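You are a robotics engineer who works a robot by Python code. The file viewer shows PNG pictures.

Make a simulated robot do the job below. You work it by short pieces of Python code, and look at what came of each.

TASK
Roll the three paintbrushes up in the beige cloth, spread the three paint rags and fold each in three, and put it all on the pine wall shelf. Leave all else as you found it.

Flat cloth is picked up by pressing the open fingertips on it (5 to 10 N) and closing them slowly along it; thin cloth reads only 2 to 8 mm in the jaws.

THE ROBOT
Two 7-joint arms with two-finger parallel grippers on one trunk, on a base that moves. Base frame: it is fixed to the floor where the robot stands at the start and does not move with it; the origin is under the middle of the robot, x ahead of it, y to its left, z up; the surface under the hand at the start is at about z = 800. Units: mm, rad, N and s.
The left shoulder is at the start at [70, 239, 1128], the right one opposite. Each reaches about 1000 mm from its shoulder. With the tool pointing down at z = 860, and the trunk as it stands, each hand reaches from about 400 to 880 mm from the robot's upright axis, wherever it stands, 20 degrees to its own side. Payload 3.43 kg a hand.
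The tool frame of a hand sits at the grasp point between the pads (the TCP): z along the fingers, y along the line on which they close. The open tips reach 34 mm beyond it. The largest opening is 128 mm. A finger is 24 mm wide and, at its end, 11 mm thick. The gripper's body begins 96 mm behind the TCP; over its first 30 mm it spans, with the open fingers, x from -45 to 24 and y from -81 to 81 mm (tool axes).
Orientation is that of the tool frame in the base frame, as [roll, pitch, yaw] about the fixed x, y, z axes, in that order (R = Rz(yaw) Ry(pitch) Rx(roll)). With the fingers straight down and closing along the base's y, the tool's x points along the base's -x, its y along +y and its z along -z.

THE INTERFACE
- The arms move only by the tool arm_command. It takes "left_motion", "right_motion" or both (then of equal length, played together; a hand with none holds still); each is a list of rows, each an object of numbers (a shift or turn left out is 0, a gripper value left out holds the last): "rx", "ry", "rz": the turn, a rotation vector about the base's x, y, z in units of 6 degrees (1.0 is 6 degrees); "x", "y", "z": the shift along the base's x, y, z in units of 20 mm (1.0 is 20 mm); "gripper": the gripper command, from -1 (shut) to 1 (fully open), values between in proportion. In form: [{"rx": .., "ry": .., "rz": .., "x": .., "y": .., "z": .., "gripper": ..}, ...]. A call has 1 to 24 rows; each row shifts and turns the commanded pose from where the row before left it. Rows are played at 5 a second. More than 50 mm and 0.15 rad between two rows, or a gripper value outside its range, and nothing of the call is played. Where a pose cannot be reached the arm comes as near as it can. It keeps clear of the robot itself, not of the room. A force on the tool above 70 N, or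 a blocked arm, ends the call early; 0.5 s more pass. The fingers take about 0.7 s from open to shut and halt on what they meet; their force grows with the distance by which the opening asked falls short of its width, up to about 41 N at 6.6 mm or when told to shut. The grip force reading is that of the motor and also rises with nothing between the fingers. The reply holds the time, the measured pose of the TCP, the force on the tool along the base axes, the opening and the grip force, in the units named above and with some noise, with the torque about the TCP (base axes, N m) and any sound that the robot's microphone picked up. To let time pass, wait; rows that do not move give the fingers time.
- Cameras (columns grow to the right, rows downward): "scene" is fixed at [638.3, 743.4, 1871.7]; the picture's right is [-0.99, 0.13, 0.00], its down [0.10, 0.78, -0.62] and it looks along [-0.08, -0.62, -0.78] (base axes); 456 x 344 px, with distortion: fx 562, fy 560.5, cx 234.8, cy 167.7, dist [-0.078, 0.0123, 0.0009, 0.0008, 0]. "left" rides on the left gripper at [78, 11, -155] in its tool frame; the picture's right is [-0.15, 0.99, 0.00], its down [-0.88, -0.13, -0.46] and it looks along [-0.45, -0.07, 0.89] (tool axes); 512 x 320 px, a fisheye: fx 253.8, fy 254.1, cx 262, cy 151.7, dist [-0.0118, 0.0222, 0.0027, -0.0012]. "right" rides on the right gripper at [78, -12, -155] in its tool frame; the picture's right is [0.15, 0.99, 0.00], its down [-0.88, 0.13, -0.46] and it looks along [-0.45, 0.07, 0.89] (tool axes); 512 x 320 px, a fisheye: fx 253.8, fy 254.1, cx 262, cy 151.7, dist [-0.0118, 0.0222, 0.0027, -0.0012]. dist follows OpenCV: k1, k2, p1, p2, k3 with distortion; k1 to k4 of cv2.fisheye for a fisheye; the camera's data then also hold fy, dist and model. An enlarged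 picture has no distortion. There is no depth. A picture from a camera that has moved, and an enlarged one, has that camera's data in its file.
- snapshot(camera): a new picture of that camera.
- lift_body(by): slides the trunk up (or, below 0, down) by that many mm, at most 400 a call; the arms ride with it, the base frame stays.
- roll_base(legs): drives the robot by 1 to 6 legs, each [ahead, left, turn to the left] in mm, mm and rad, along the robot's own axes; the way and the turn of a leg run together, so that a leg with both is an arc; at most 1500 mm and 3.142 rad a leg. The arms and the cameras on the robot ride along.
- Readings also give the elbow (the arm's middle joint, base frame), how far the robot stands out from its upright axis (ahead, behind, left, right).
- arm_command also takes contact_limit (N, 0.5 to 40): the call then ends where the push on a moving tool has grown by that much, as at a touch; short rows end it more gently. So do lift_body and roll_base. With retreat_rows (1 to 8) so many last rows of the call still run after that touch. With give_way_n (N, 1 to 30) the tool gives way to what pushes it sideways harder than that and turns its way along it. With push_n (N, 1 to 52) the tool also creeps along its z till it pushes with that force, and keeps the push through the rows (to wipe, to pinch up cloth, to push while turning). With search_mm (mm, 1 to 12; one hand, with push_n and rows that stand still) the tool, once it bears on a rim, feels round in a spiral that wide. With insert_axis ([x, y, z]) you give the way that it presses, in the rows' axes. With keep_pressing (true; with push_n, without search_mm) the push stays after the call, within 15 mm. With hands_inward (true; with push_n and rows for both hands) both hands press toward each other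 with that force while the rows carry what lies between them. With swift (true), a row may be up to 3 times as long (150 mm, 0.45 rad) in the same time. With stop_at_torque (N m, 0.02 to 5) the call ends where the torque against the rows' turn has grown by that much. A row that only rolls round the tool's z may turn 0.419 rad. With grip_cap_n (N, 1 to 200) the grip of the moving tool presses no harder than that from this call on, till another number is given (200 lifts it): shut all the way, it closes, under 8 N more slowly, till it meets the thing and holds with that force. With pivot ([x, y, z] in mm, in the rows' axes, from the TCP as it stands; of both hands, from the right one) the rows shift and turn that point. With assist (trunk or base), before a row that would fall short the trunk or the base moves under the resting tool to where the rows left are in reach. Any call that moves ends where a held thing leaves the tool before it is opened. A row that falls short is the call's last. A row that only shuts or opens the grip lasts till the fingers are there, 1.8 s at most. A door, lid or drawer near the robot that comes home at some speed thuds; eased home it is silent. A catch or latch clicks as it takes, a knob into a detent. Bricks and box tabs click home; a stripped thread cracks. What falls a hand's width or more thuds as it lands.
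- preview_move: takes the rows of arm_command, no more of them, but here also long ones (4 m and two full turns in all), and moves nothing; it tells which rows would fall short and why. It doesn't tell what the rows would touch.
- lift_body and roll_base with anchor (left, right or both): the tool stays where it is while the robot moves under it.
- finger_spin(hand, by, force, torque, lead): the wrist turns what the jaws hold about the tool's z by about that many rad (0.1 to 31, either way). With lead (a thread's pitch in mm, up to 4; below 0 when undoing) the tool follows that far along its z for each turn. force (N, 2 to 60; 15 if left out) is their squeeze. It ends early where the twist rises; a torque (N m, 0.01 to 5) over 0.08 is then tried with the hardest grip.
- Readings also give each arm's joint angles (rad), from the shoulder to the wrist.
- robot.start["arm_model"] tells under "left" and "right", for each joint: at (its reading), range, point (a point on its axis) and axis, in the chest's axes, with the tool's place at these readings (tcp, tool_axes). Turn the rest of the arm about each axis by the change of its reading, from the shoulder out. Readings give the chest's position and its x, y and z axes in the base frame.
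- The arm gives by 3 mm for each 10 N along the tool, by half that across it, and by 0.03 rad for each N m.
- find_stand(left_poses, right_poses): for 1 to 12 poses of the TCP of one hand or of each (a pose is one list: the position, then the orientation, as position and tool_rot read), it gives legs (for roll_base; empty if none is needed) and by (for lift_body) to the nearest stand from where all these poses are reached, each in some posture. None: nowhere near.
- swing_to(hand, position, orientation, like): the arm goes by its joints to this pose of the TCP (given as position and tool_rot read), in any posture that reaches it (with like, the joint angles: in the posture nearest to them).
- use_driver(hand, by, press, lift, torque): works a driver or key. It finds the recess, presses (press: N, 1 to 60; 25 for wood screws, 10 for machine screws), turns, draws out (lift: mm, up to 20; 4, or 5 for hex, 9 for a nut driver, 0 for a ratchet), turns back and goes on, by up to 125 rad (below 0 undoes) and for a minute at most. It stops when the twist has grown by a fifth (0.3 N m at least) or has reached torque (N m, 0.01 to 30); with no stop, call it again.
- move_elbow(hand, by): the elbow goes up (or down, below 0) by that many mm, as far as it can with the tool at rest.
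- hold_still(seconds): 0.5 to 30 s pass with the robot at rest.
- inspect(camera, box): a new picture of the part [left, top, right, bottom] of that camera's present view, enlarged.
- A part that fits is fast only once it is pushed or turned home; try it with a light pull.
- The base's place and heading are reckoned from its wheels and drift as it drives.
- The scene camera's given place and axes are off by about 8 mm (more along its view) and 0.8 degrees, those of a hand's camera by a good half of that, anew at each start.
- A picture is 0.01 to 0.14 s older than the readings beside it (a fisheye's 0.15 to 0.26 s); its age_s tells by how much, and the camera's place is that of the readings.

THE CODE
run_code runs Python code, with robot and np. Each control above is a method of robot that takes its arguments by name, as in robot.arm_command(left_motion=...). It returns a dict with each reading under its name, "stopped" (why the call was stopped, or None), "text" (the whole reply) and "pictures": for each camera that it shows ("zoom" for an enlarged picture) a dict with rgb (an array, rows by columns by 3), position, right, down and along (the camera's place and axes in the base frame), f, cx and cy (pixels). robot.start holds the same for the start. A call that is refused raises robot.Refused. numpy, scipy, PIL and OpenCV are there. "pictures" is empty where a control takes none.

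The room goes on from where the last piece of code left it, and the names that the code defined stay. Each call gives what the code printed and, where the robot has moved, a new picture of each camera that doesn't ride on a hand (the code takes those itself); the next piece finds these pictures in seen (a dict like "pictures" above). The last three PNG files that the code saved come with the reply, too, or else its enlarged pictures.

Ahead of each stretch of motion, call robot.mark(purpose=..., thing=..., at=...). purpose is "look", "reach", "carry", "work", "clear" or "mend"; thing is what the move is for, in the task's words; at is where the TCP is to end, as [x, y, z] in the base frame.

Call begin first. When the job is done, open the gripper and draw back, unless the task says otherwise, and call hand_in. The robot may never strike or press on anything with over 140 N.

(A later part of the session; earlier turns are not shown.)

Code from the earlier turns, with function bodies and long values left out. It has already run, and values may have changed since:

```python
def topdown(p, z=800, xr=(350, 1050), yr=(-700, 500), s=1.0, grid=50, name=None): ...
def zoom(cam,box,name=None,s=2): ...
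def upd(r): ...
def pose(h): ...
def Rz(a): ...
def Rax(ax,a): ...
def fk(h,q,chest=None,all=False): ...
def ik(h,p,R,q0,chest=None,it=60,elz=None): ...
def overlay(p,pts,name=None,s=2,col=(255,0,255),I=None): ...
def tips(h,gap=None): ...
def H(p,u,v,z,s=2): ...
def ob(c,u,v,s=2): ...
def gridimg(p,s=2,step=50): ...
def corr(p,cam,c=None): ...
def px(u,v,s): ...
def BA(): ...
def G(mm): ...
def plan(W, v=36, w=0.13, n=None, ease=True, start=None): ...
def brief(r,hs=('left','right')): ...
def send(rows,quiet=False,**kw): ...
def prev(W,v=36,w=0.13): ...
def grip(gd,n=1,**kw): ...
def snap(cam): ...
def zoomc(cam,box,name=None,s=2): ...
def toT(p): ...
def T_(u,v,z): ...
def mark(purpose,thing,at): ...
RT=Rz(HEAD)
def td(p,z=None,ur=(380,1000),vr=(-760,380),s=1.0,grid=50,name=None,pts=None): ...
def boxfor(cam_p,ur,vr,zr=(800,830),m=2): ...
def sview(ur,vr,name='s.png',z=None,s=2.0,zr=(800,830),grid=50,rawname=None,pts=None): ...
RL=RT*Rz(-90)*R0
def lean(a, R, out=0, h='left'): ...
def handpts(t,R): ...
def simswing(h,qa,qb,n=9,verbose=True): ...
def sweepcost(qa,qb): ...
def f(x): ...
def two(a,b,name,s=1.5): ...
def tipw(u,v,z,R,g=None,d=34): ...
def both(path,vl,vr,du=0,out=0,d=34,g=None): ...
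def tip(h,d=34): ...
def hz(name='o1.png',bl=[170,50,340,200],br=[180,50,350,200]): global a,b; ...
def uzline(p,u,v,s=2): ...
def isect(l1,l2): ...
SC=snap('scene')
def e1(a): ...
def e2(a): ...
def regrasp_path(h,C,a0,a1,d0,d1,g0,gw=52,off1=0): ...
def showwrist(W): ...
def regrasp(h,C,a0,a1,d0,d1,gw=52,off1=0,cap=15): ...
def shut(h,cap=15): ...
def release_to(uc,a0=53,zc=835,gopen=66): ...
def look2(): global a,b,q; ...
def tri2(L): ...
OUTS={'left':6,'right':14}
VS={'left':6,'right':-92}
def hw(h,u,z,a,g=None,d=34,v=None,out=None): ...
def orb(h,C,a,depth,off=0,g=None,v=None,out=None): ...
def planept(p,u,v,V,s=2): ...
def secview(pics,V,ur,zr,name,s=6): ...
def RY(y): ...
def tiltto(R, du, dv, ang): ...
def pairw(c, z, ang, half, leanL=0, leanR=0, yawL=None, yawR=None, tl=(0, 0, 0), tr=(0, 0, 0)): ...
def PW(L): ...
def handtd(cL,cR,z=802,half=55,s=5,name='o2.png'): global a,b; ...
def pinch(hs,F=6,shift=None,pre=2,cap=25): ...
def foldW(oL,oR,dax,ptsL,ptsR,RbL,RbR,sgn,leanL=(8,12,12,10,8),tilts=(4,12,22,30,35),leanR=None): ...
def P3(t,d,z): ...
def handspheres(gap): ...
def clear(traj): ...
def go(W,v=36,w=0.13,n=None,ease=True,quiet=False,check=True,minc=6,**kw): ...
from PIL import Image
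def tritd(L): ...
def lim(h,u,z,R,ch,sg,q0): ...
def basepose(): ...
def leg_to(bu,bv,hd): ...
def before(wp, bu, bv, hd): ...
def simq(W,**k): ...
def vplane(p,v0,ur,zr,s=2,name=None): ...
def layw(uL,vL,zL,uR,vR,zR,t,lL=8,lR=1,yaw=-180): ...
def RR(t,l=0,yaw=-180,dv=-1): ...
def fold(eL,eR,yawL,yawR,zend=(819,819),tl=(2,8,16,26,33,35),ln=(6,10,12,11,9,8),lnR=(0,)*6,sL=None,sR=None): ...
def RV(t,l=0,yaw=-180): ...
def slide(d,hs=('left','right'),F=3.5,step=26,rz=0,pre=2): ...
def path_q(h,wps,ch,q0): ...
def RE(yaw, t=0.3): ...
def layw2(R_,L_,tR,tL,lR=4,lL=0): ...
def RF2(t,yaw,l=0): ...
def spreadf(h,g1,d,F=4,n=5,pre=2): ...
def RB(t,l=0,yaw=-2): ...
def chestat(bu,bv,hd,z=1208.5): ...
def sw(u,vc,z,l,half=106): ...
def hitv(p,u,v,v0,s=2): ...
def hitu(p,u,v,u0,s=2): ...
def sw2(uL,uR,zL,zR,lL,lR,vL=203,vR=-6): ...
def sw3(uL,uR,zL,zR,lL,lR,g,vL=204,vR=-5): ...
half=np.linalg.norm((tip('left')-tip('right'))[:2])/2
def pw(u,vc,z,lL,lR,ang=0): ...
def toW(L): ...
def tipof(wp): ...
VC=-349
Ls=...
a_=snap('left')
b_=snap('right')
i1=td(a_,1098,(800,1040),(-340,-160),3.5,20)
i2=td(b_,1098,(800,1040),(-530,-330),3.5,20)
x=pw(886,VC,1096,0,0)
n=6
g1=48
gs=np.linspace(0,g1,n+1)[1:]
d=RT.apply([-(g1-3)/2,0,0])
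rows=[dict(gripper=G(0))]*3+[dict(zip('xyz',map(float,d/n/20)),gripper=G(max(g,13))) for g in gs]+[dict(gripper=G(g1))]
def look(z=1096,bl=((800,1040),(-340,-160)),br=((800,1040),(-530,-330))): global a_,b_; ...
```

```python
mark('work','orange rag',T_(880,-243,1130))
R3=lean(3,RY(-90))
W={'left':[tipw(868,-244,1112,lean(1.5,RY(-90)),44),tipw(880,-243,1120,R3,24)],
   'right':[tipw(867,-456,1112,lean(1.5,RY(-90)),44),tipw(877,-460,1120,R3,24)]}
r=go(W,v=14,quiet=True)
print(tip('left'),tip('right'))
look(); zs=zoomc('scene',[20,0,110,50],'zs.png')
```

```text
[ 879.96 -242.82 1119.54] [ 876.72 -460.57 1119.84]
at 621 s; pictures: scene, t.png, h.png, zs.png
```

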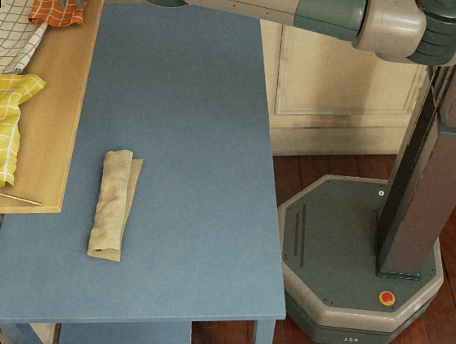

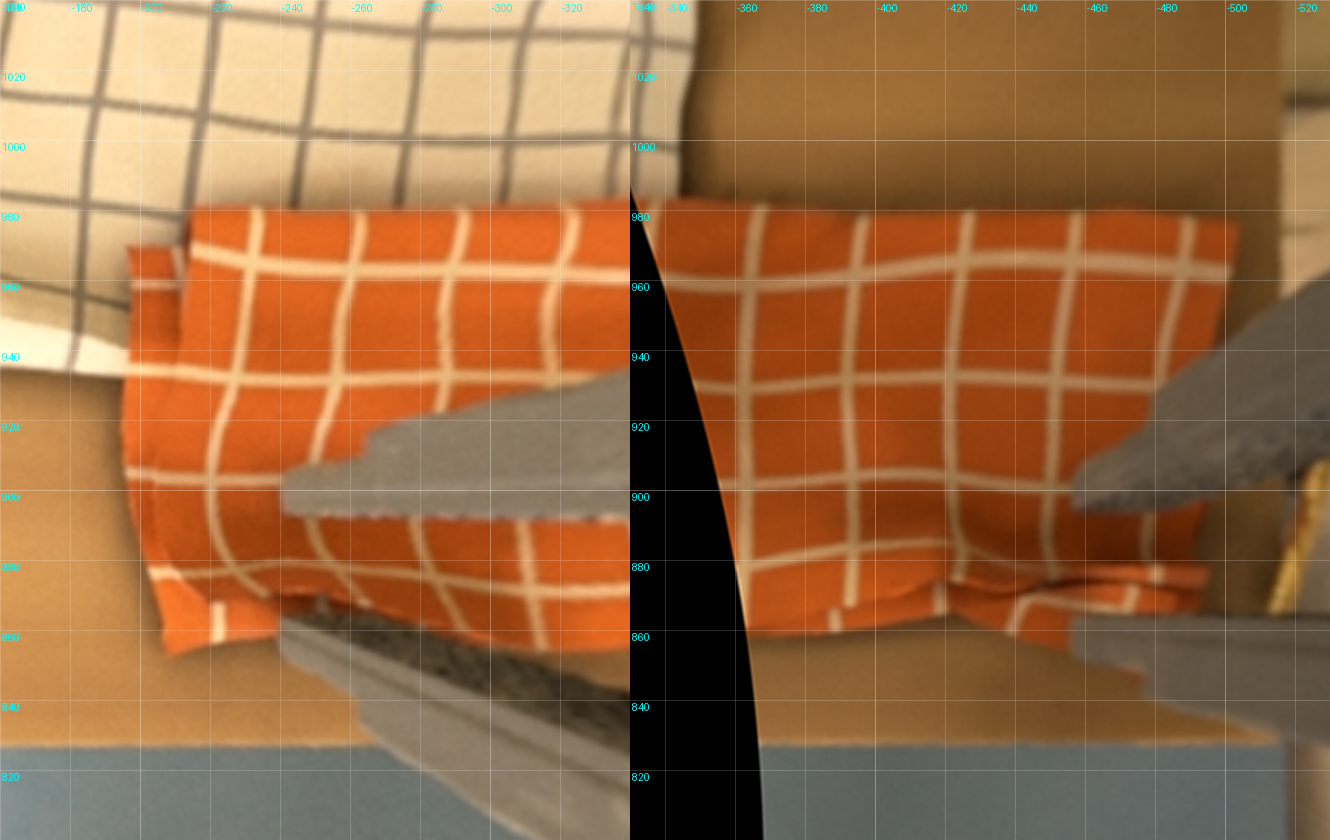

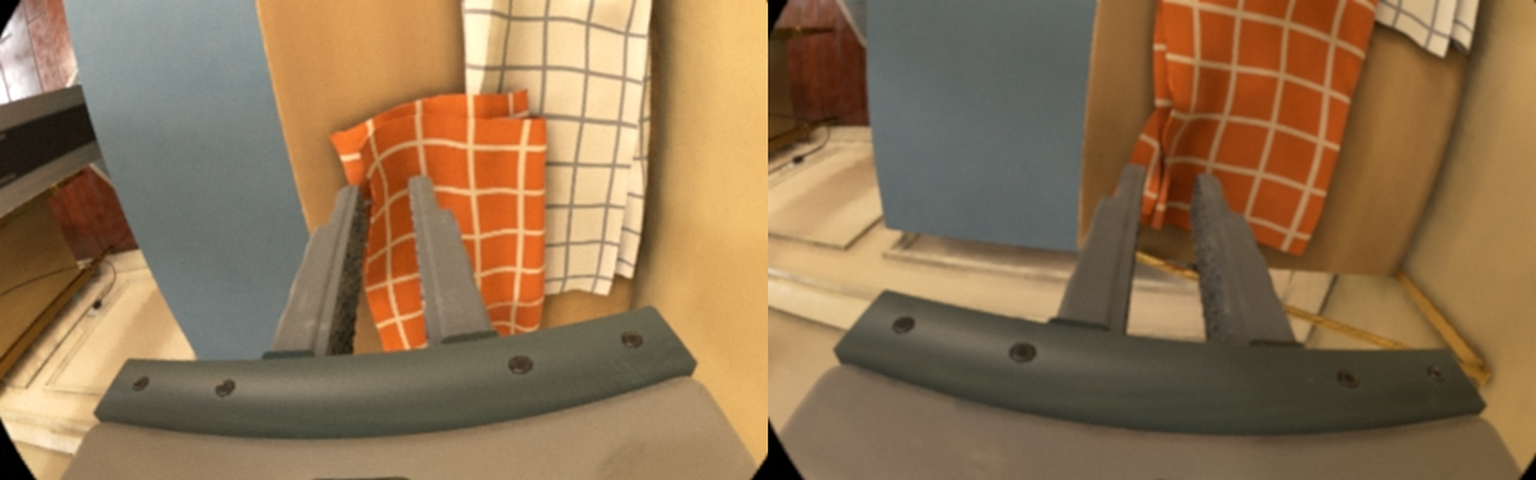

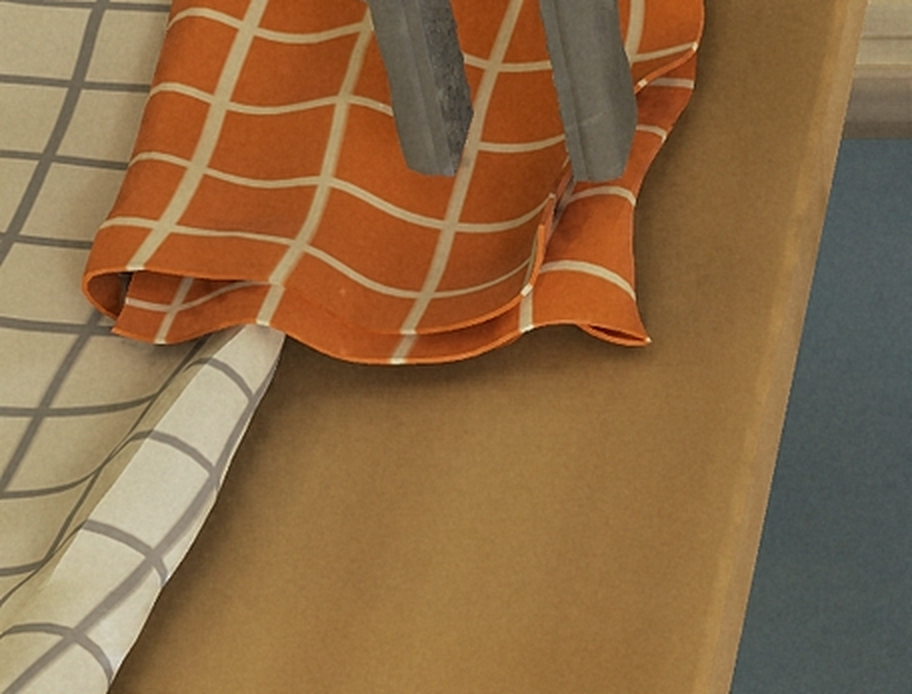

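```python
W={'left':[tipw(882,-234,1098,R3,24)],'right':[tipw(879,-459,1098,R3,24)]}
r=go(W,v=12,quiet=True)
n=5; g1=52
gs=np.linspace(24,g1,n+1)[1:]
d=RT.apply([-(g1-24)/2,0,0])
rows=[dict(gripper=G(24))]*4+[dict(zip('xyz',map(float,d/n/20)),gripper=G(g)) for g in gs]+[dict(gripper=G(g1))]
r=send({'left':rows,'right':[dict(x) for x in rows]},push_n=5.5)
print(tip('left'),tip('right'))
look(); zs=zoomc('scene',[20,0,110,50],'zs.png')
```

```text
t 624.2 stopped: None
  left uvz [ 866.1 -233.9 1127.6] zaxisT [ 0.06 -0.   -1.  ] F [1.5, 0.3, 6.1] gap 52.0 0.1 q [1.65, 0.09, -1.55, 0.93, 1.57, -1.6, -0.6] elb [ 631.   28. 1343.]
  right uvz [ 863.6 -458.7 1127.2] zaxisT [ 0.05 -0.   -1.  ] F [2.0, 1.7, 5.9] gap 52.0 0.0 q [1.61, 0.38, -1.47, 0.98, -1.63, 1.64, -1.11] elb [ 531. -578. 1329.]
   left joints allow a turn about the tool's z of: [2.269, -3.491] | right joints allow a turn about the tool's z of: [4.189, -1.745]
[ 868.01 -233.95 1093.66] [ 865.45 -458.83 1093.25]
at 624 s; pictures: scene, t.png, h.png, zs.png
```

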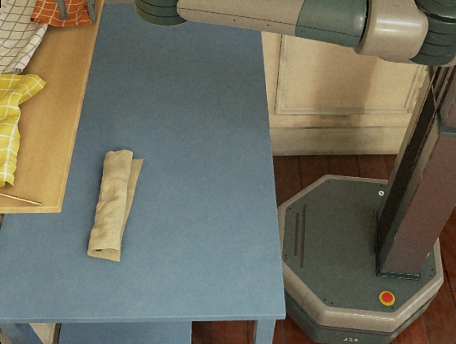

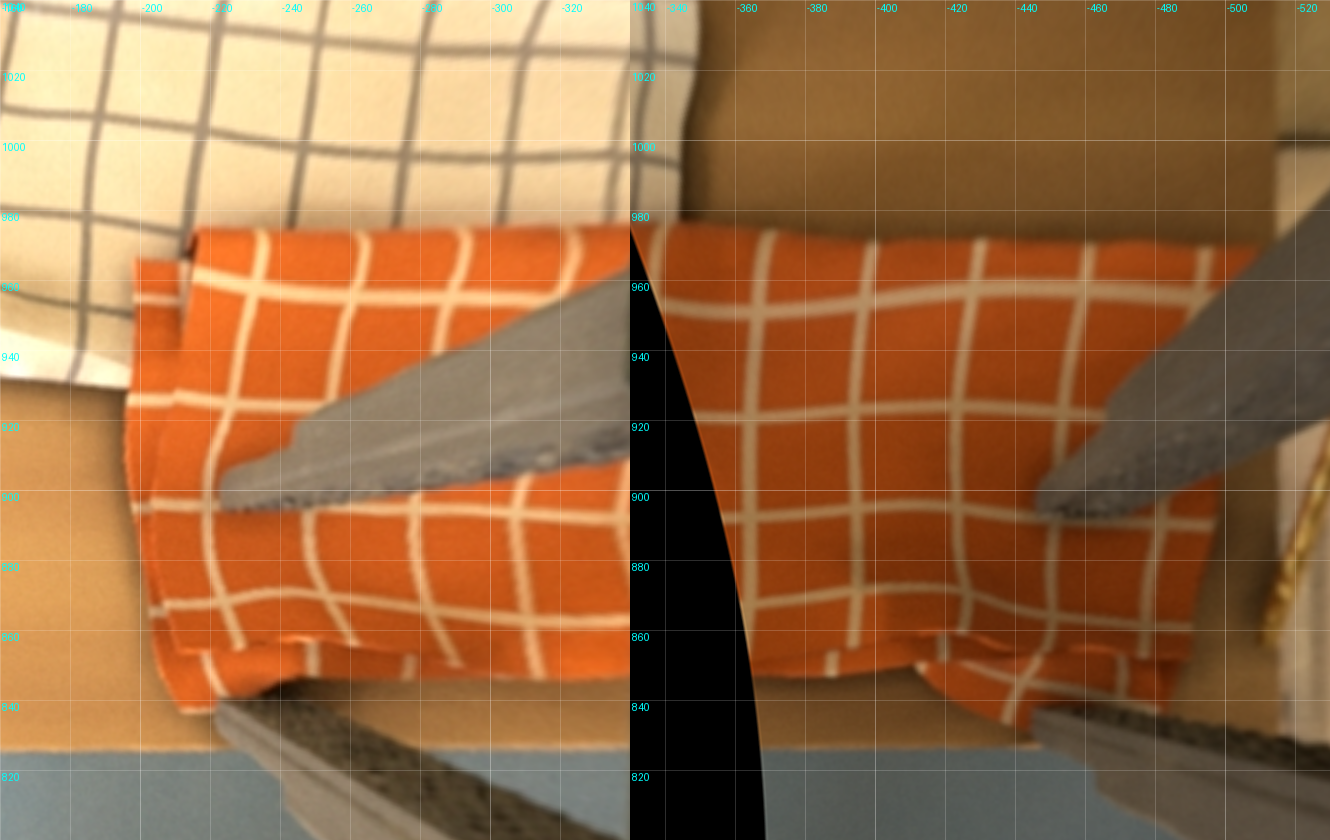

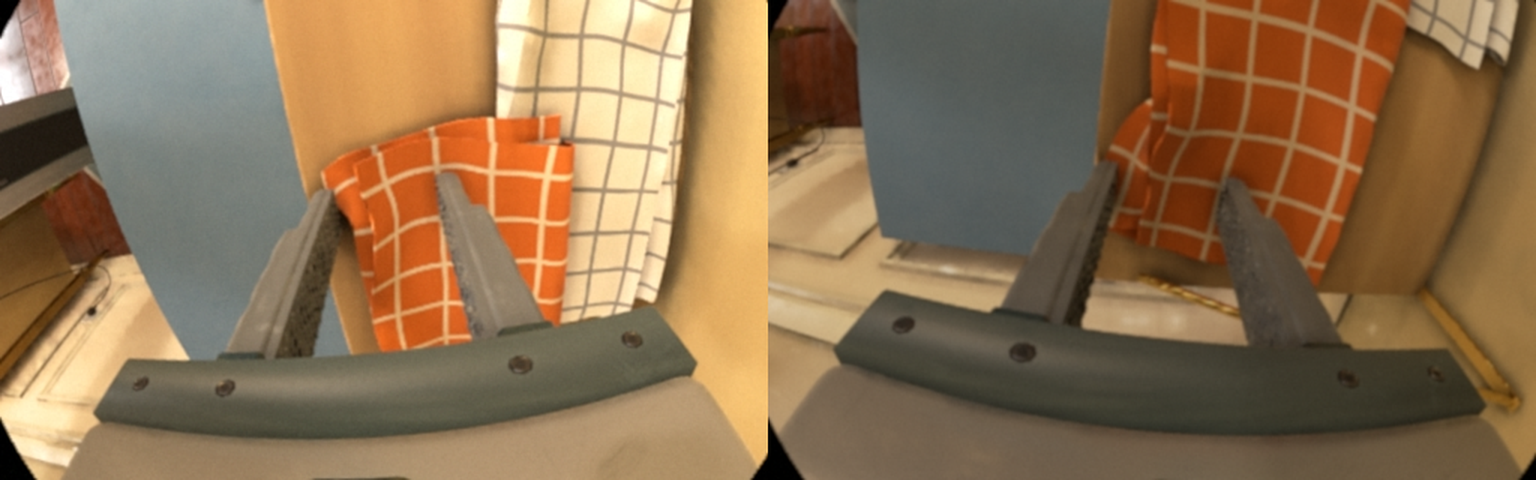

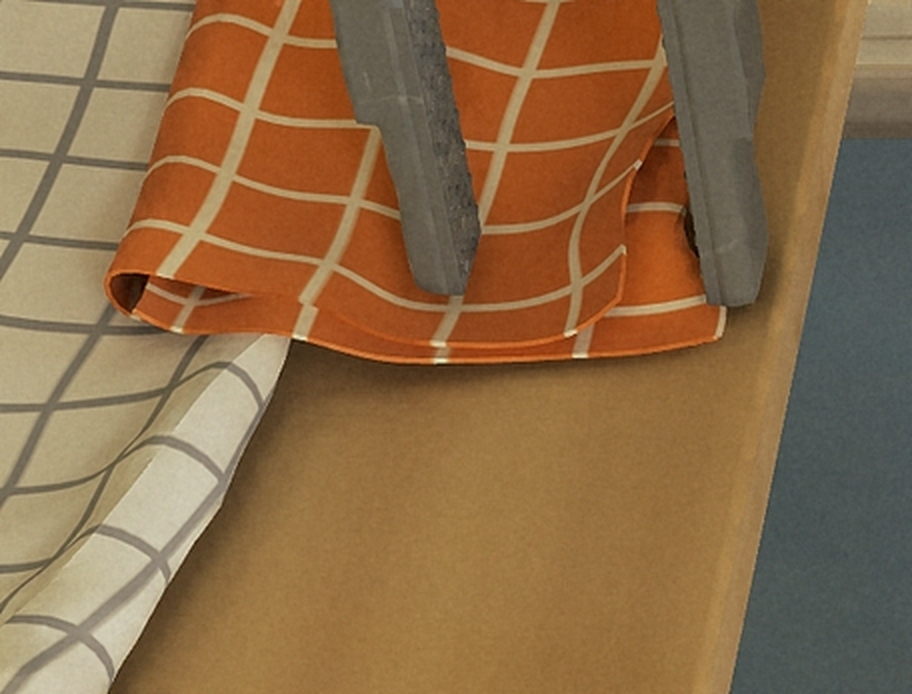

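```python
mark('clear','orange rag',T_(850,-234,1215))
R8=lean(8,RY(-90))
W={'left':[tipw(868,-234,1125,R3,52),tipw(850,-226,1185,R8,70)],'right':[tipw(865,-459,1125,R3,52),tipw(850,-436,1185,R8,70)]}
r=go(W,v=24,quiet=True)
look(z=1098)
q=sview((700,880),(-130,250),'s.png',z=812,s=3.2,rawname='raw.png')
print(VS,OUTS,RT.inv().apply(RL.apply([1,0,0])))
```

```text
{'left': -2, 'right': -108} {'left': 8, 'right': 11} [-0.  1.  0.]
at 626 s; pictures: scene, h.png, raw.png, s.png
```

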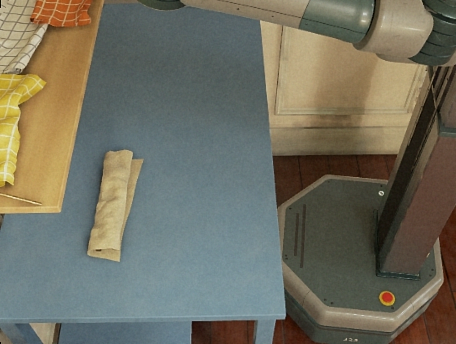

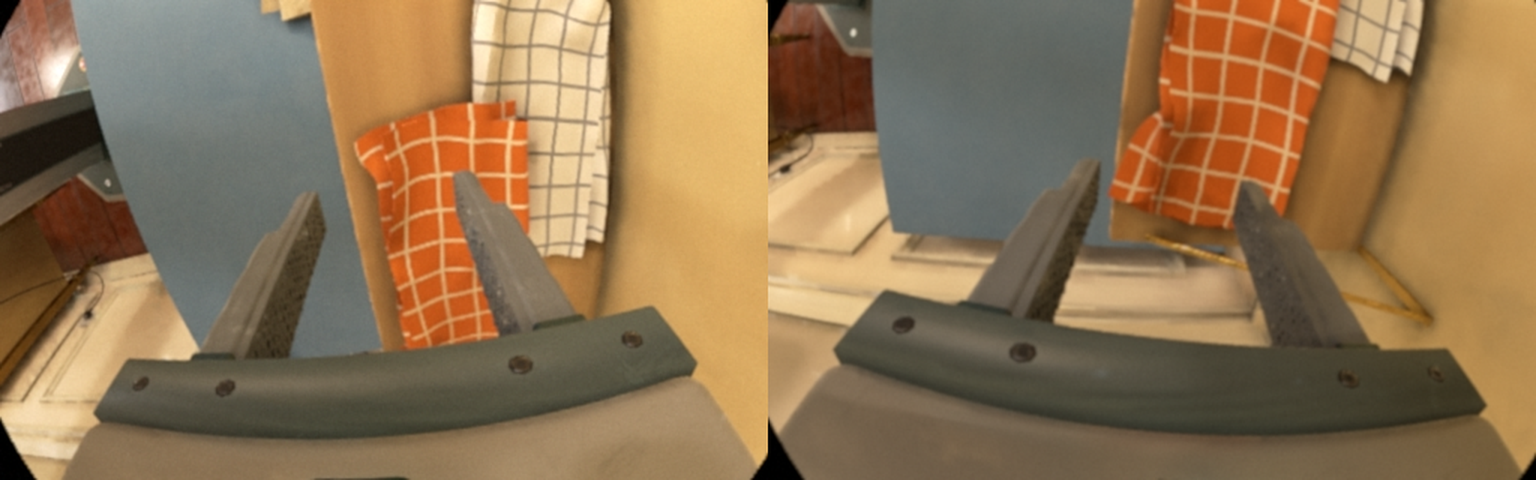

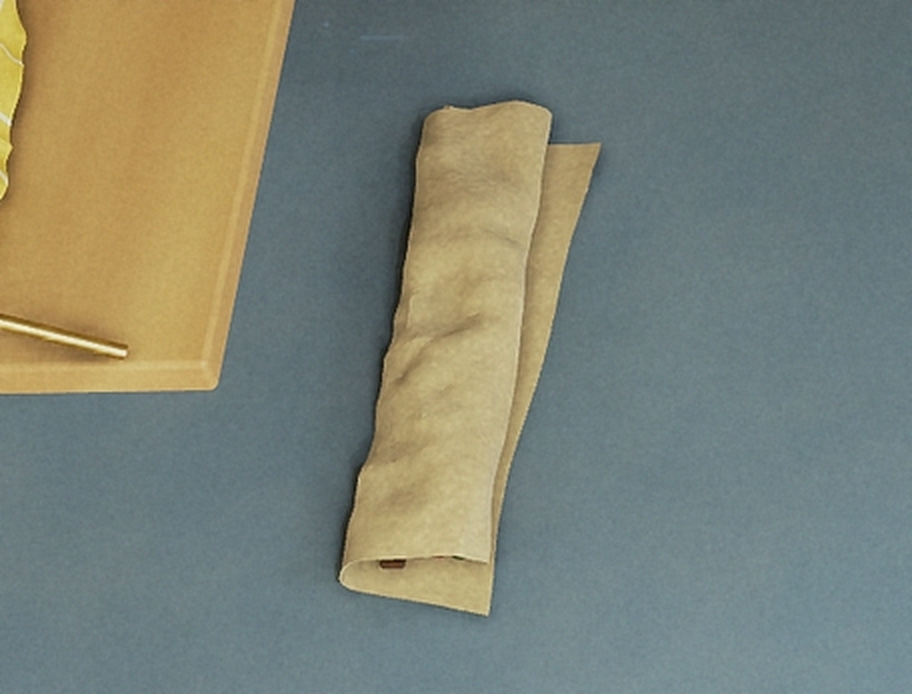

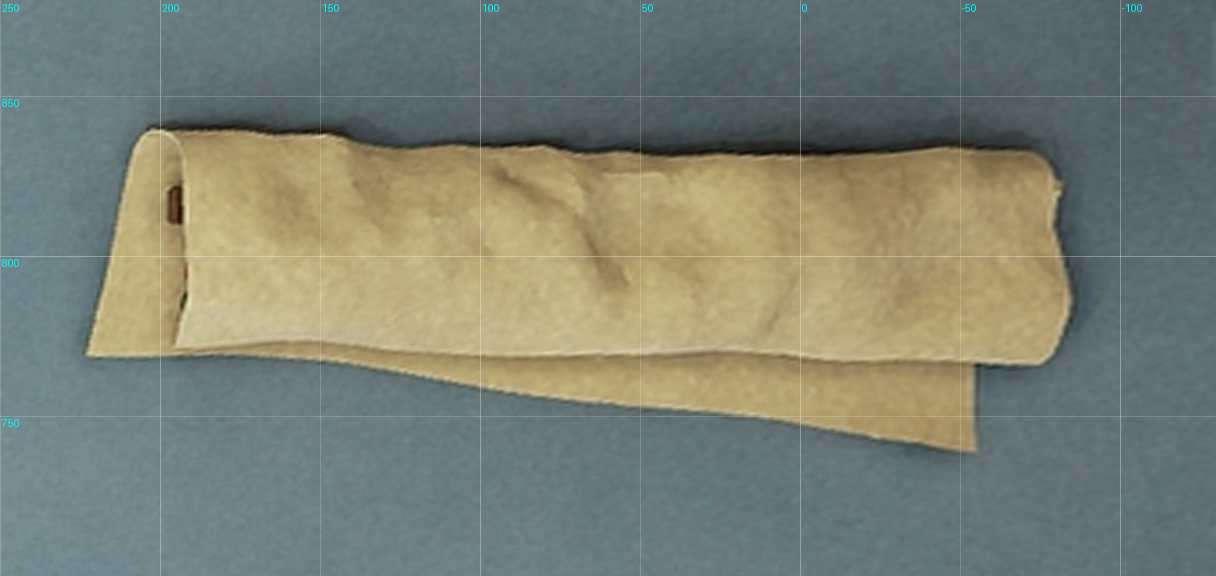

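```python
VS={'left':140,'right':35}; OUTS={'left':8,'right':11}
mark('reach','beige cloth roll',T_(850,140,840))
r=upd(robot.roll_base(legs=[leg_to(105,45,0)])); brief(r); print(toT(basepose()[0]),np.degrees(basepose()[1])+6.45)
print(tip('left'),tip('right'))
W={'left':[hw('left',740,1150,6,50,v=110,out=3),hw('left',715,1000,8,25,v=135,out=7),hw('left',770,890,16,5),hw('left',850,850,25,0)],
   'right':[hw('right',745,1150,6,50,v=-70,out=4),hw('right',715,1000,8,25,v=15,out=10),hw('right',770,890,16,5),hw('right',850,850,25,0)]}
simq(W); prev(W)
a_=snap('left'); b_=snap('right')
i1=td(a_,1090,(790,1090),(-120,290),2.0,20); i2=td(b_,1090,(790,1090),(-330,40),2.0,20)
Image.fromarray(np.hstack([np.array(i1),np.array(i2)])).save('t.png')
```

```text
t 628.5 stopped: None
  left uvz [ 852.9   69.8 1215.6] zaxisT [ 0.13  0.02 -0.99] F [-0.6, 0.3, 0.9] gap 69.9 0.0 q [1.77, 0.15, -1.52, 1.1, 1.59, -1.66, -0.49] elb [ 598.  321. 1395.]
  right uvz [ 880.6 -138.8 1215.7] zaxisT [ 0.14  0.02 -0.99] F [0.6, 1.5, 0.8] gap 70.2 0.1 q [1.72, 0.43, -1.43, 1.16, -1.61, 1.69, -0.97] elb [ 577. -339. 1373.]
[104.96  48.1    0.  ] 0.032872694534780145
[ 857.38   70.44 1181.91] [ 885.4  -138.02 1182.05]
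{'hands': (14, 13), 'shelf': (1, 16), 'table': (129, 17), 'wall': (508, 0)} 17 {'left': {'err': np.float64(0.0), 'elv': (np.float64(316.0), np.float64(486.0)), 'elzmin': np.float64(1184.0), 'q': [1.26, 0.46, -1.67, 1.5, 0.93, -1.01, -0.37]}, 'right': {'err': np.float64(0.0), 'elv': (np.float64(-385.0), np.float64(-301.0)), 'elzmin': np.float64(1164.0), 'q': [1.22, 0.33, -1.6, 1.43, -2.24, 1.03, -0.35]}}
every row is in reach
at 628 s; pictures: scene, t.png
```

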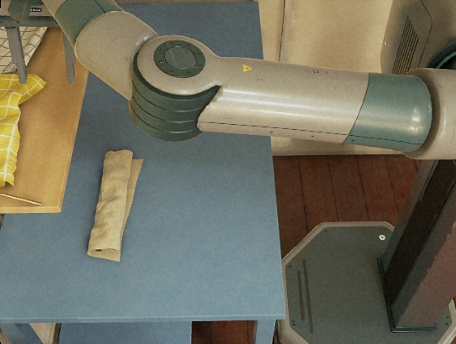

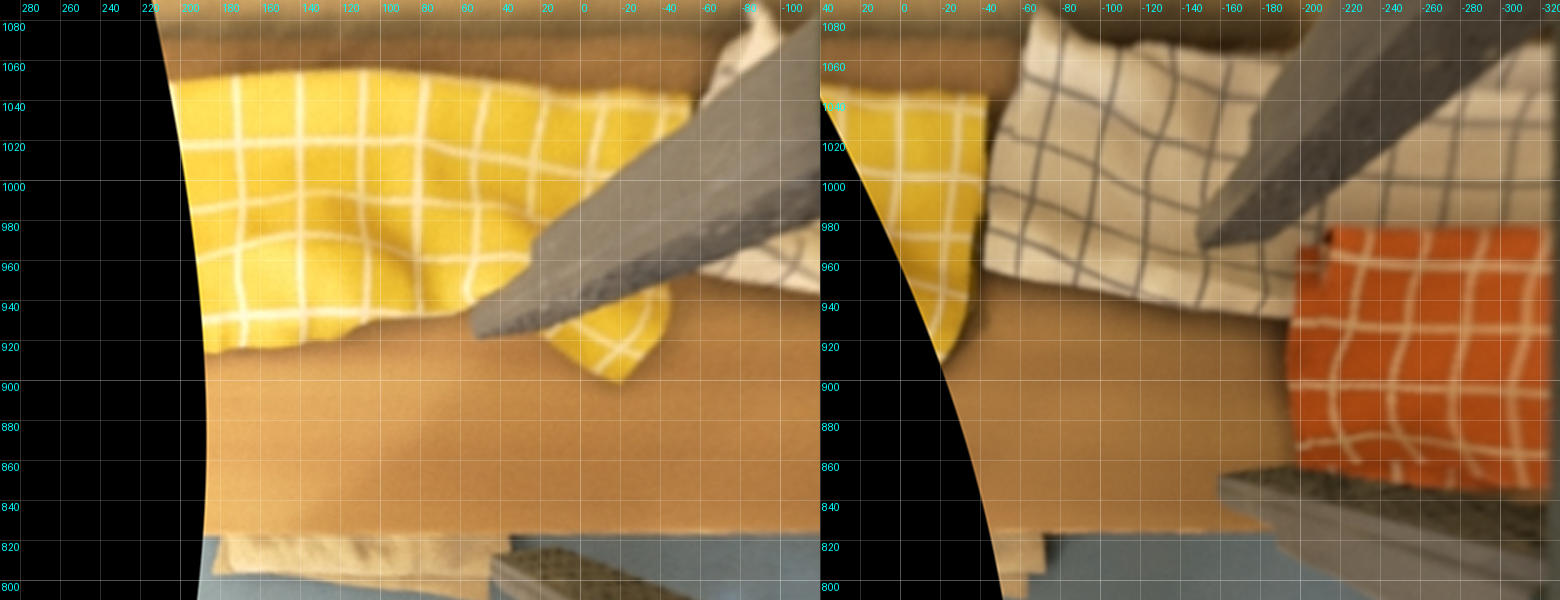

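```python
def both(u,z,a,g=None,**k): return [hw(h,u,z,a,g,**k) for h in ('left','right')]
W={'left':[hw('left',735,1150,7,50,v=110,out=3),hw('left',712,1000,11,25,v=135,out=7),hw('left',775,885,22,5),hw('left',856,842,31,0)],
   'right':[hw('right',740,1150,7,50,v=-70,out=4),hw('right',712,1000,11,25,v=15,out=10),hw('right',775,885,22,5),hw('right',854,842,31,0)]}
simq(W); prev(W)
W2={h:W[h]+[hw(h,860,810,29,0),hw(h,835,809,24,0),hw(h,785,807,14,0)] for h in W}; simq(W2)
```

```text
{'hands': (14, 13), 'shelf': (15, 16), 'table': (108, 17), 'wall': (508, 0)} 17 {'left': {'err': np.float64(0.0), 'elv': (np.float64(316.0), np.float64(491.0)), 'elzmin': np.float64(1173.0), 'q': [1.23, 0.47, -1.69, 1.54, 0.76, -0.97, -0.26]}, 'right': {'err': np.float64(0.0), 'elv': (np.float64(-389.0), np.float64(-306.0)), 'elzmin': np.float64(1153.0), 'q': [1.19, 0.35, -1.63, 1.48, -2.41, 1.0, -0.25]}}
every row is in reach
{'hands': (14, 13), 'shelf': (10, 16), 'table': (84, 17), 'wall': (508, 0)} 20 {'left': {'err': np.float64(0.0), 'elv': (np.float64(316.0), np.float64(491.0)), 'elzmin': np.float64(1161.0), 'q': [1.23, 0.47, -1.71, 1.53, 1.09, -1.05, -0.39]}, 'right': {'err': np.float64(0.0), 'elv': (np.float64(-389.0), np.float64(-295.0)), 'elzmin': np.float64(1141.0), 'q': [1.18, 0.34, -1.63, 1.45, -2.08, 1.08, -0.37]}}
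at 628 s; pictures: scene
```

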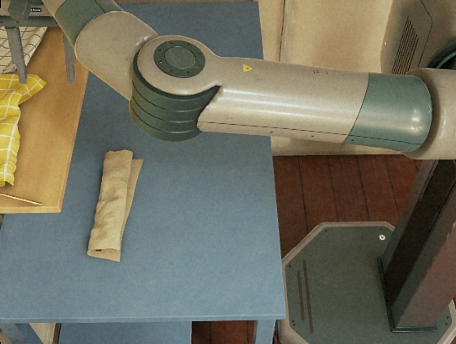

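```python
W={'left':[hw('left',735,1150,7,50,v=110,out=3),hw('left',712,1000,12,25,v=135,out=7),hw('left',778,885,24,0),hw('left',860,844,33,0)],
   'right':[hw('right',740,1150,7,50,v=-70,out=4),hw('right',712,1000,12,25,v=15,out=10),hw('right',778,885,24,0),hw('right',858,844,33,0)]}
mark('reach','beige cloth roll',W['left'][-1][0])
r=go(W,v=32)
look(z=812,bl=((720,900),(60,260)),br=((720,900),(-110,110)))
```

```text
clearance {'hands': (14, 15), 'shelf': (15, 18), 'table': (105, 19), 'wall': (508, 0)}
t 633.5 stopped: None
  left uvz [842.1 144.6 871.8] zaxisT [ 0.54 -0.14 -0.83] F [-1.9, 0.3, -0.8] gap 0.0 32.1 q [1.23, 0.48, -1.7, 1.56, 0.7, -0.97, -0.22] elb [ 549.  458. 1172.]
  right uvz [839.9  29.1 872.3] zaxisT [ 0.54  0.19 -0.82] F [-0.5, 2.0, 0.8] gap 0.0 31.7 q [1.19, 0.35, -1.63, 1.5, -2.46, 1.01, -0.22] elb [ 561. -308. 1152.]
   left joints allow a turn about the tool's z of: [3.491, -4.538] | right joints allow a turn about the tool's z of: [3.84, -3.491]
at 633 s; pictures: scene, t.png, h.png
```

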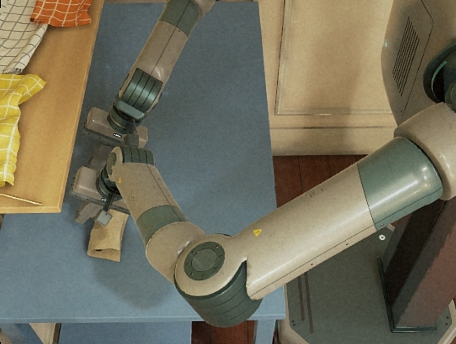

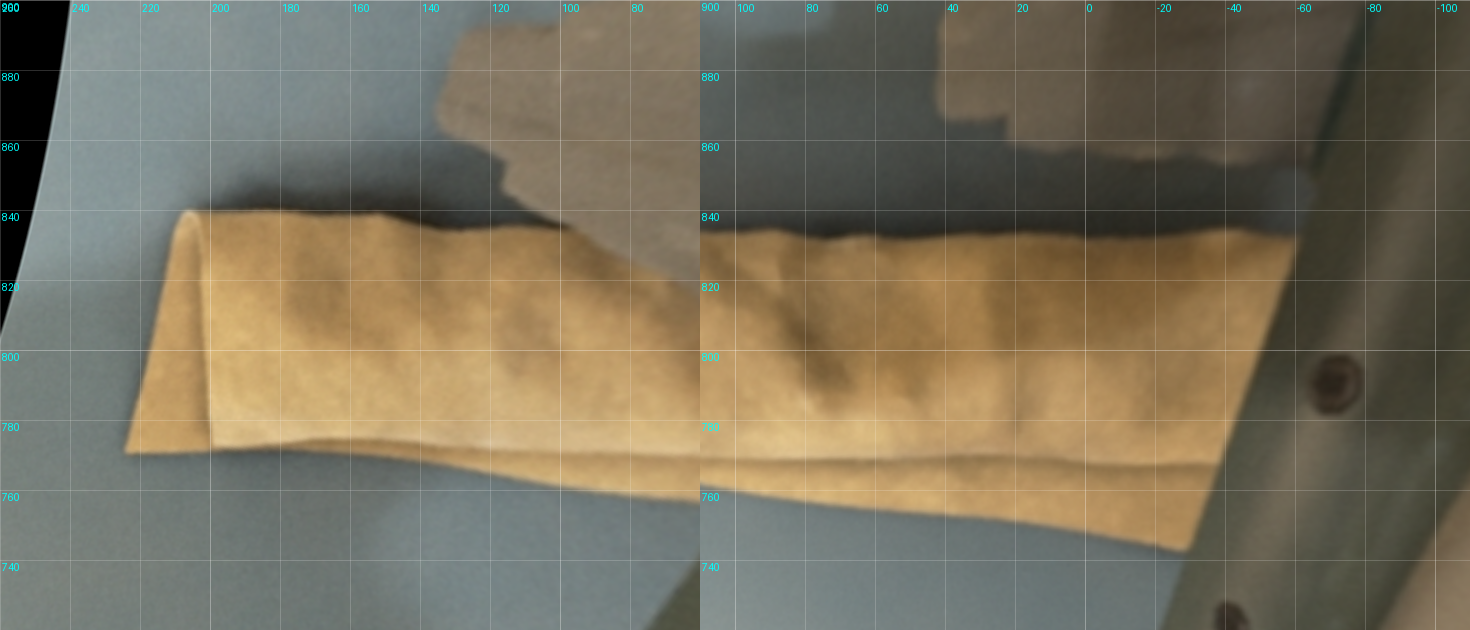

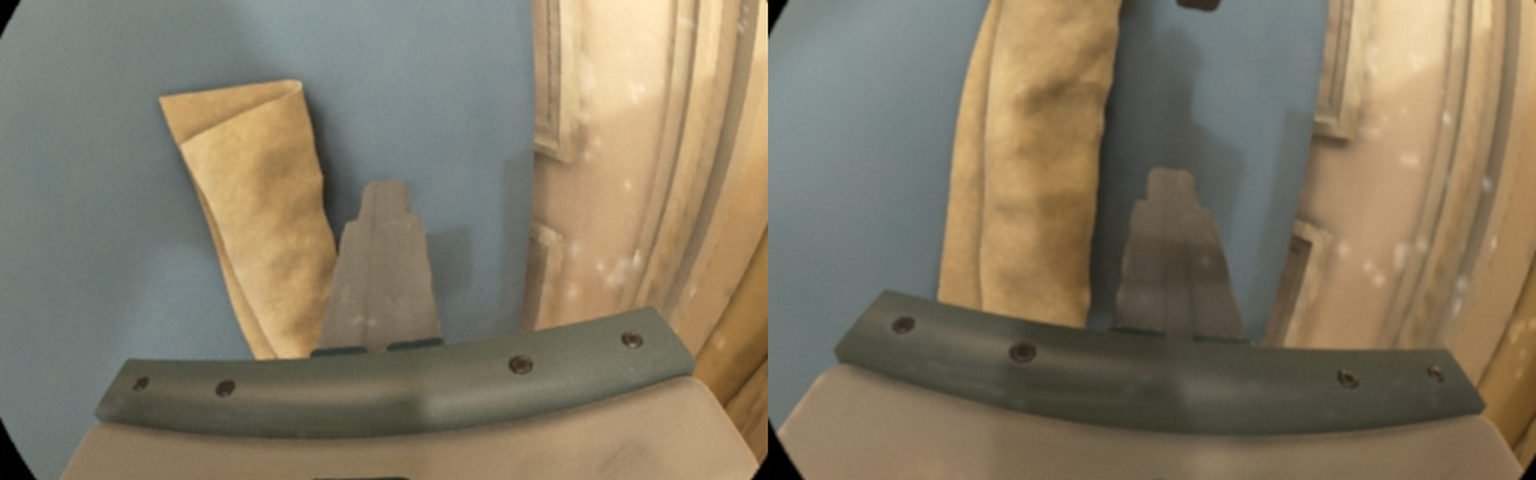

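```python
W={h:[hw(h,866+du,828,32.5,0),hw(h,862+du,812,31,0),hw(h,835+du,810,25,0),hw(h,790+du,808,15,0)] for h,du in (('left',0),('right',-3))}
mark('work','beige cloth roll',W['left'][-1][0])
r=go(W,v=10,w=0.05,contact_limit=9)
print(tip('left'),tip('right'))
look(z=812,bl=((660,840),(60,260)),br=((660,840),(-110,110)))
```

```text
clearance {'hands': (14, 1), 'shelf': (18, 0), 'table': (78, 4), 'wall': (635, 3)}
t 638.0 stopped: None
  left uvz [781.  145.4 840.9] zaxisT [ 0.26 -0.14 -0.96] F [-0.3, 0.0, -0.7] gap 0.0 31.9 q [1.23, 0.48, -1.69, 1.54, 1.06, -1.05, -0.38] elb [ 549.  456. 1172.]
  right uvz [778.9  28.2 839.8] zaxisT [ 0.26  0.2  -0.95] F [0.0, 1.8, 1.7] gap 0.0 31.4 q [1.18, 0.35, -1.64, 1.48, -2.11, 1.07, -0.35] elb [ 561. -308. 1152.]
   left joints allow a turn about the tool's z of: [2.793, -4.363] | right joints allow a turn about the tool's z of: [4.014, -2.793]
[789.77 140.52 808.4 ] [787.57  34.81 807.61]
at 638 s; pictures: scene, t.png, h.png
```

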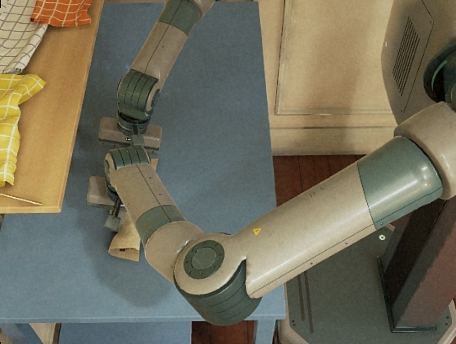

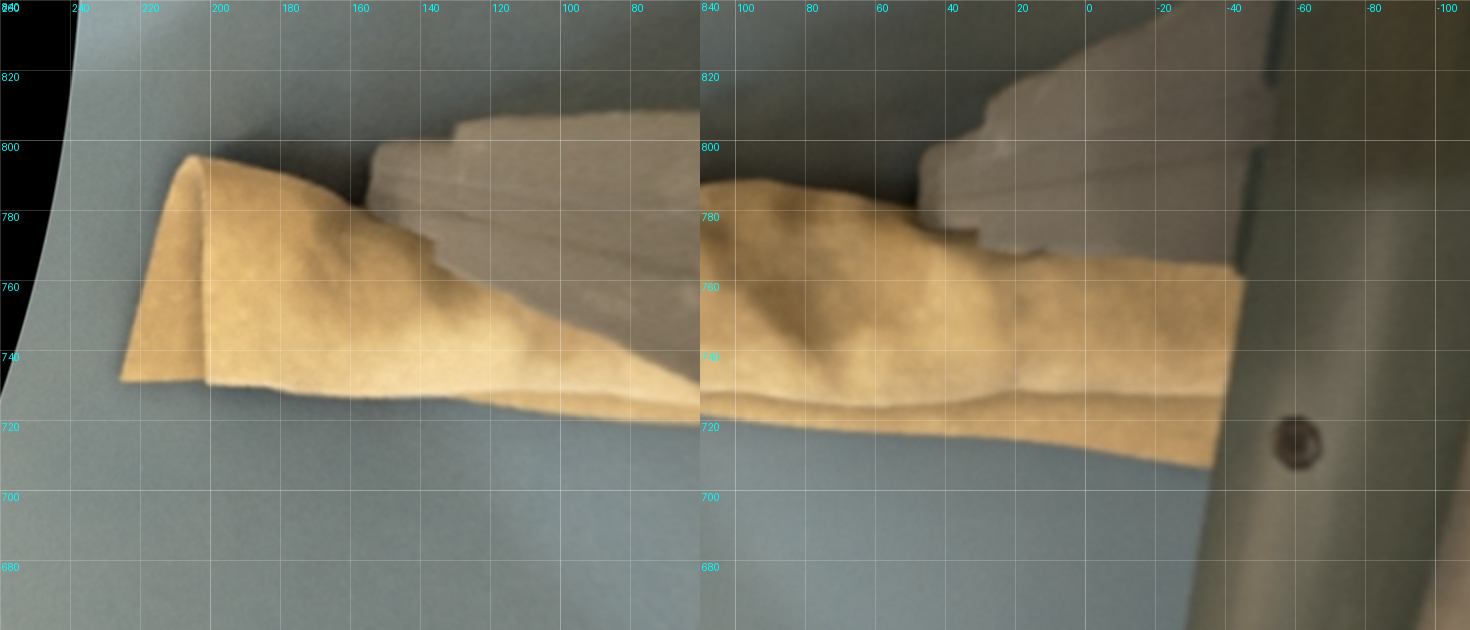

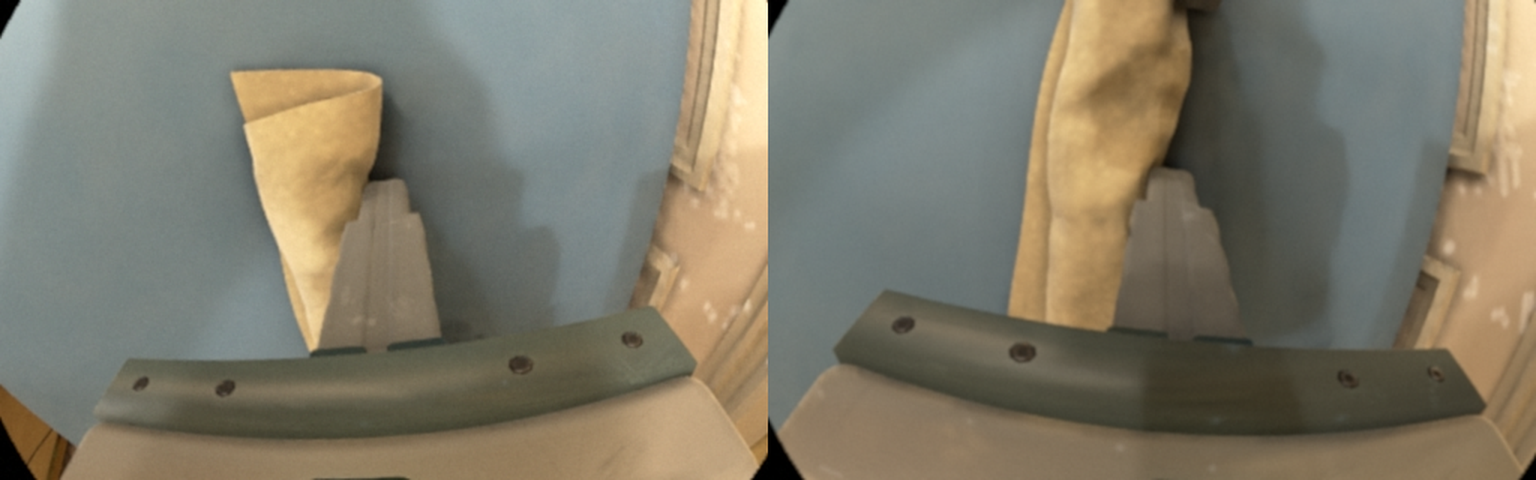

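```python
W={h:[hw(h,794+du,828,15,0),hw(h,780+du,850,11,40),hw(h,754+du,846,3,86)] for h,du in (('left',0),('right',-1))}
mark('reach','beige cloth roll',hw('left',754,807,1.5)[0])
r=go(W,v=16,w=0.08)
print(tip('left'),tip('right'))
look(z=812,bl=((660,840),(60,260)),br=((660,840),(-110,110)))
```

```text
clearance {'hands': (15, 2), 'shelf': (12, 4), 'table': (105, 0), 'wall': (634, 0)}
t 639.9 stopped: None
  left uvz [752.6 144.3 879.6] zaxisT [ 0.05 -0.13 -0.99] F [0.6, 0.4, 0.1] gap 85.5 0.1 q [1.3, 0.47, -1.66, 1.53, 1.34, -1.2, -0.48] elb [ 560.  453. 1199.]
  right uvz [751.4  28.6 879.7] zaxisT [ 0.05  0.19 -0.98] F [0.3, 1.0, 1.3] gap 86.1 0.1 q [1.24, 0.35, -1.58, 1.47, -1.84, 1.22, -0.43] elb [ 570. -306. 1175.]
   left joints allow a turn about the tool's z of: [2.443, -4.189] | right joints allow a turn about the tool's z of: [4.014, -2.443]
[754.25 139.71 845.95] [753.11  35.15 846.38]
at 640 s; pictures: scene, t.png, h.png
```

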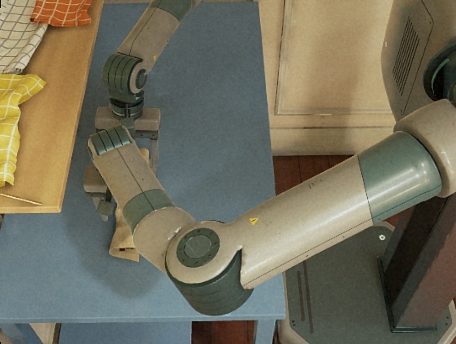

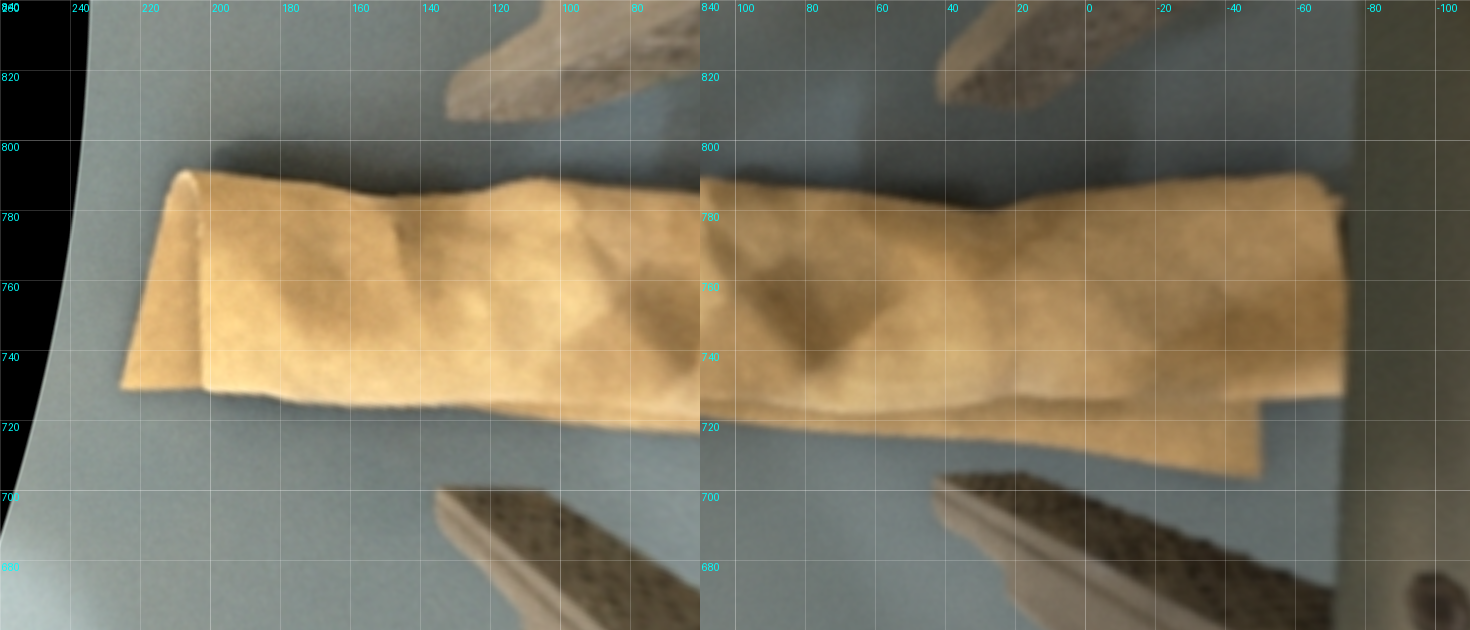

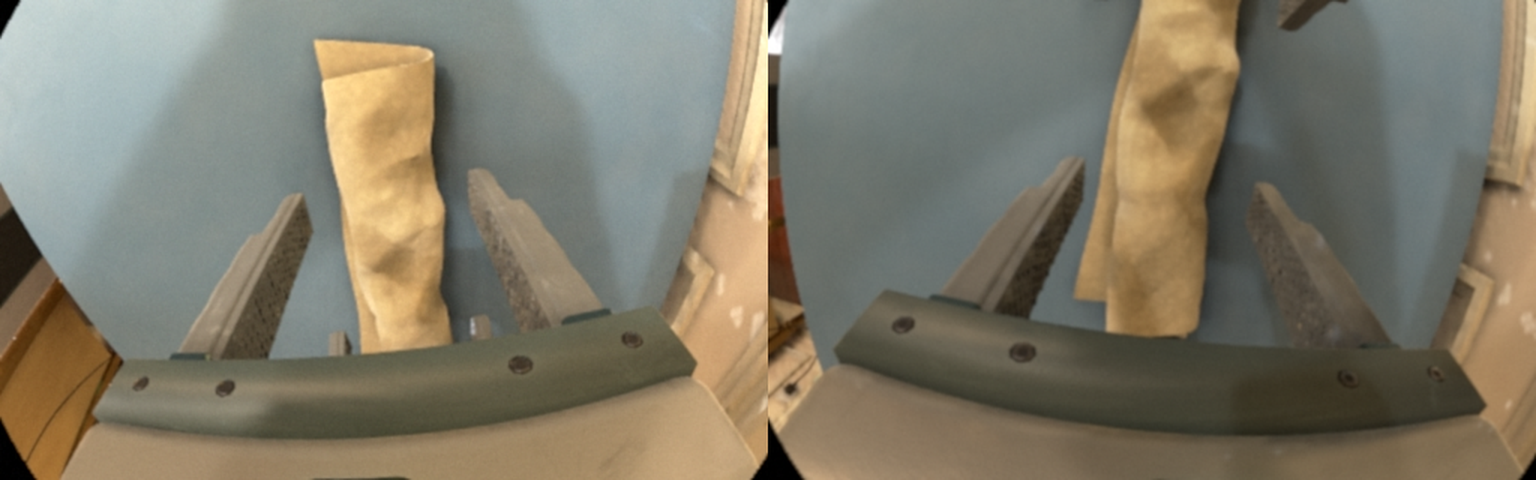

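```python
W={h:[hw(h,754+du,822,1.5,82),hw(h,754+du,806,1,78)] for h,du in (('left',0),('right',-1))}
r=go(W,v=16,w=0.08,quiet=True)
rows=[dict(gripper=G(g)) for g in (68,58,49,41,34,27,20,13,0,0,0)]
r=send({'left':rows,'right':[dict(x) for x in rows]},grip_cap_n=16)
print(tip('left'),tip('right'))
look(z=812,bl=((660,840),(60,260)),br=((660,840),(-110,110)))
zs=zoomc('scene',boxfor(SC,(690,820),(130,250),(800,840)),'zs.png')
```

```text
t 646.2 stopped: None
  left uvz [753.4 144.7 840.1] zaxisT [ 0.01 -0.14 -0.99] F [0.6, 0.5, 2.4] gap 16.9 15.7 q [1.24, 0.44, -1.68, 1.44, 1.36, -1.16, -0.54] elb [ 557.  441. 1177.]
  right uvz [752.2  28.4 839.6] zaxisT [ 0.01  0.19 -0.98] F [0.3, 0.9, 1.4] gap 16.9 15.1 q [1.19, 0.32, -1.59, 1.37, -1.82, 1.19, -0.51] elb [ 567. -293. 1153.]
   left joints allow a turn about the tool's z of: [2.443, -3.665] | right joints allow a turn about the tool's z of: [4.014, -2.443]
[753.88 139.74 806.46] [752.6   34.87 806.23]
at 646 s; pictures: scene, t.png, h.png, zs.png
```

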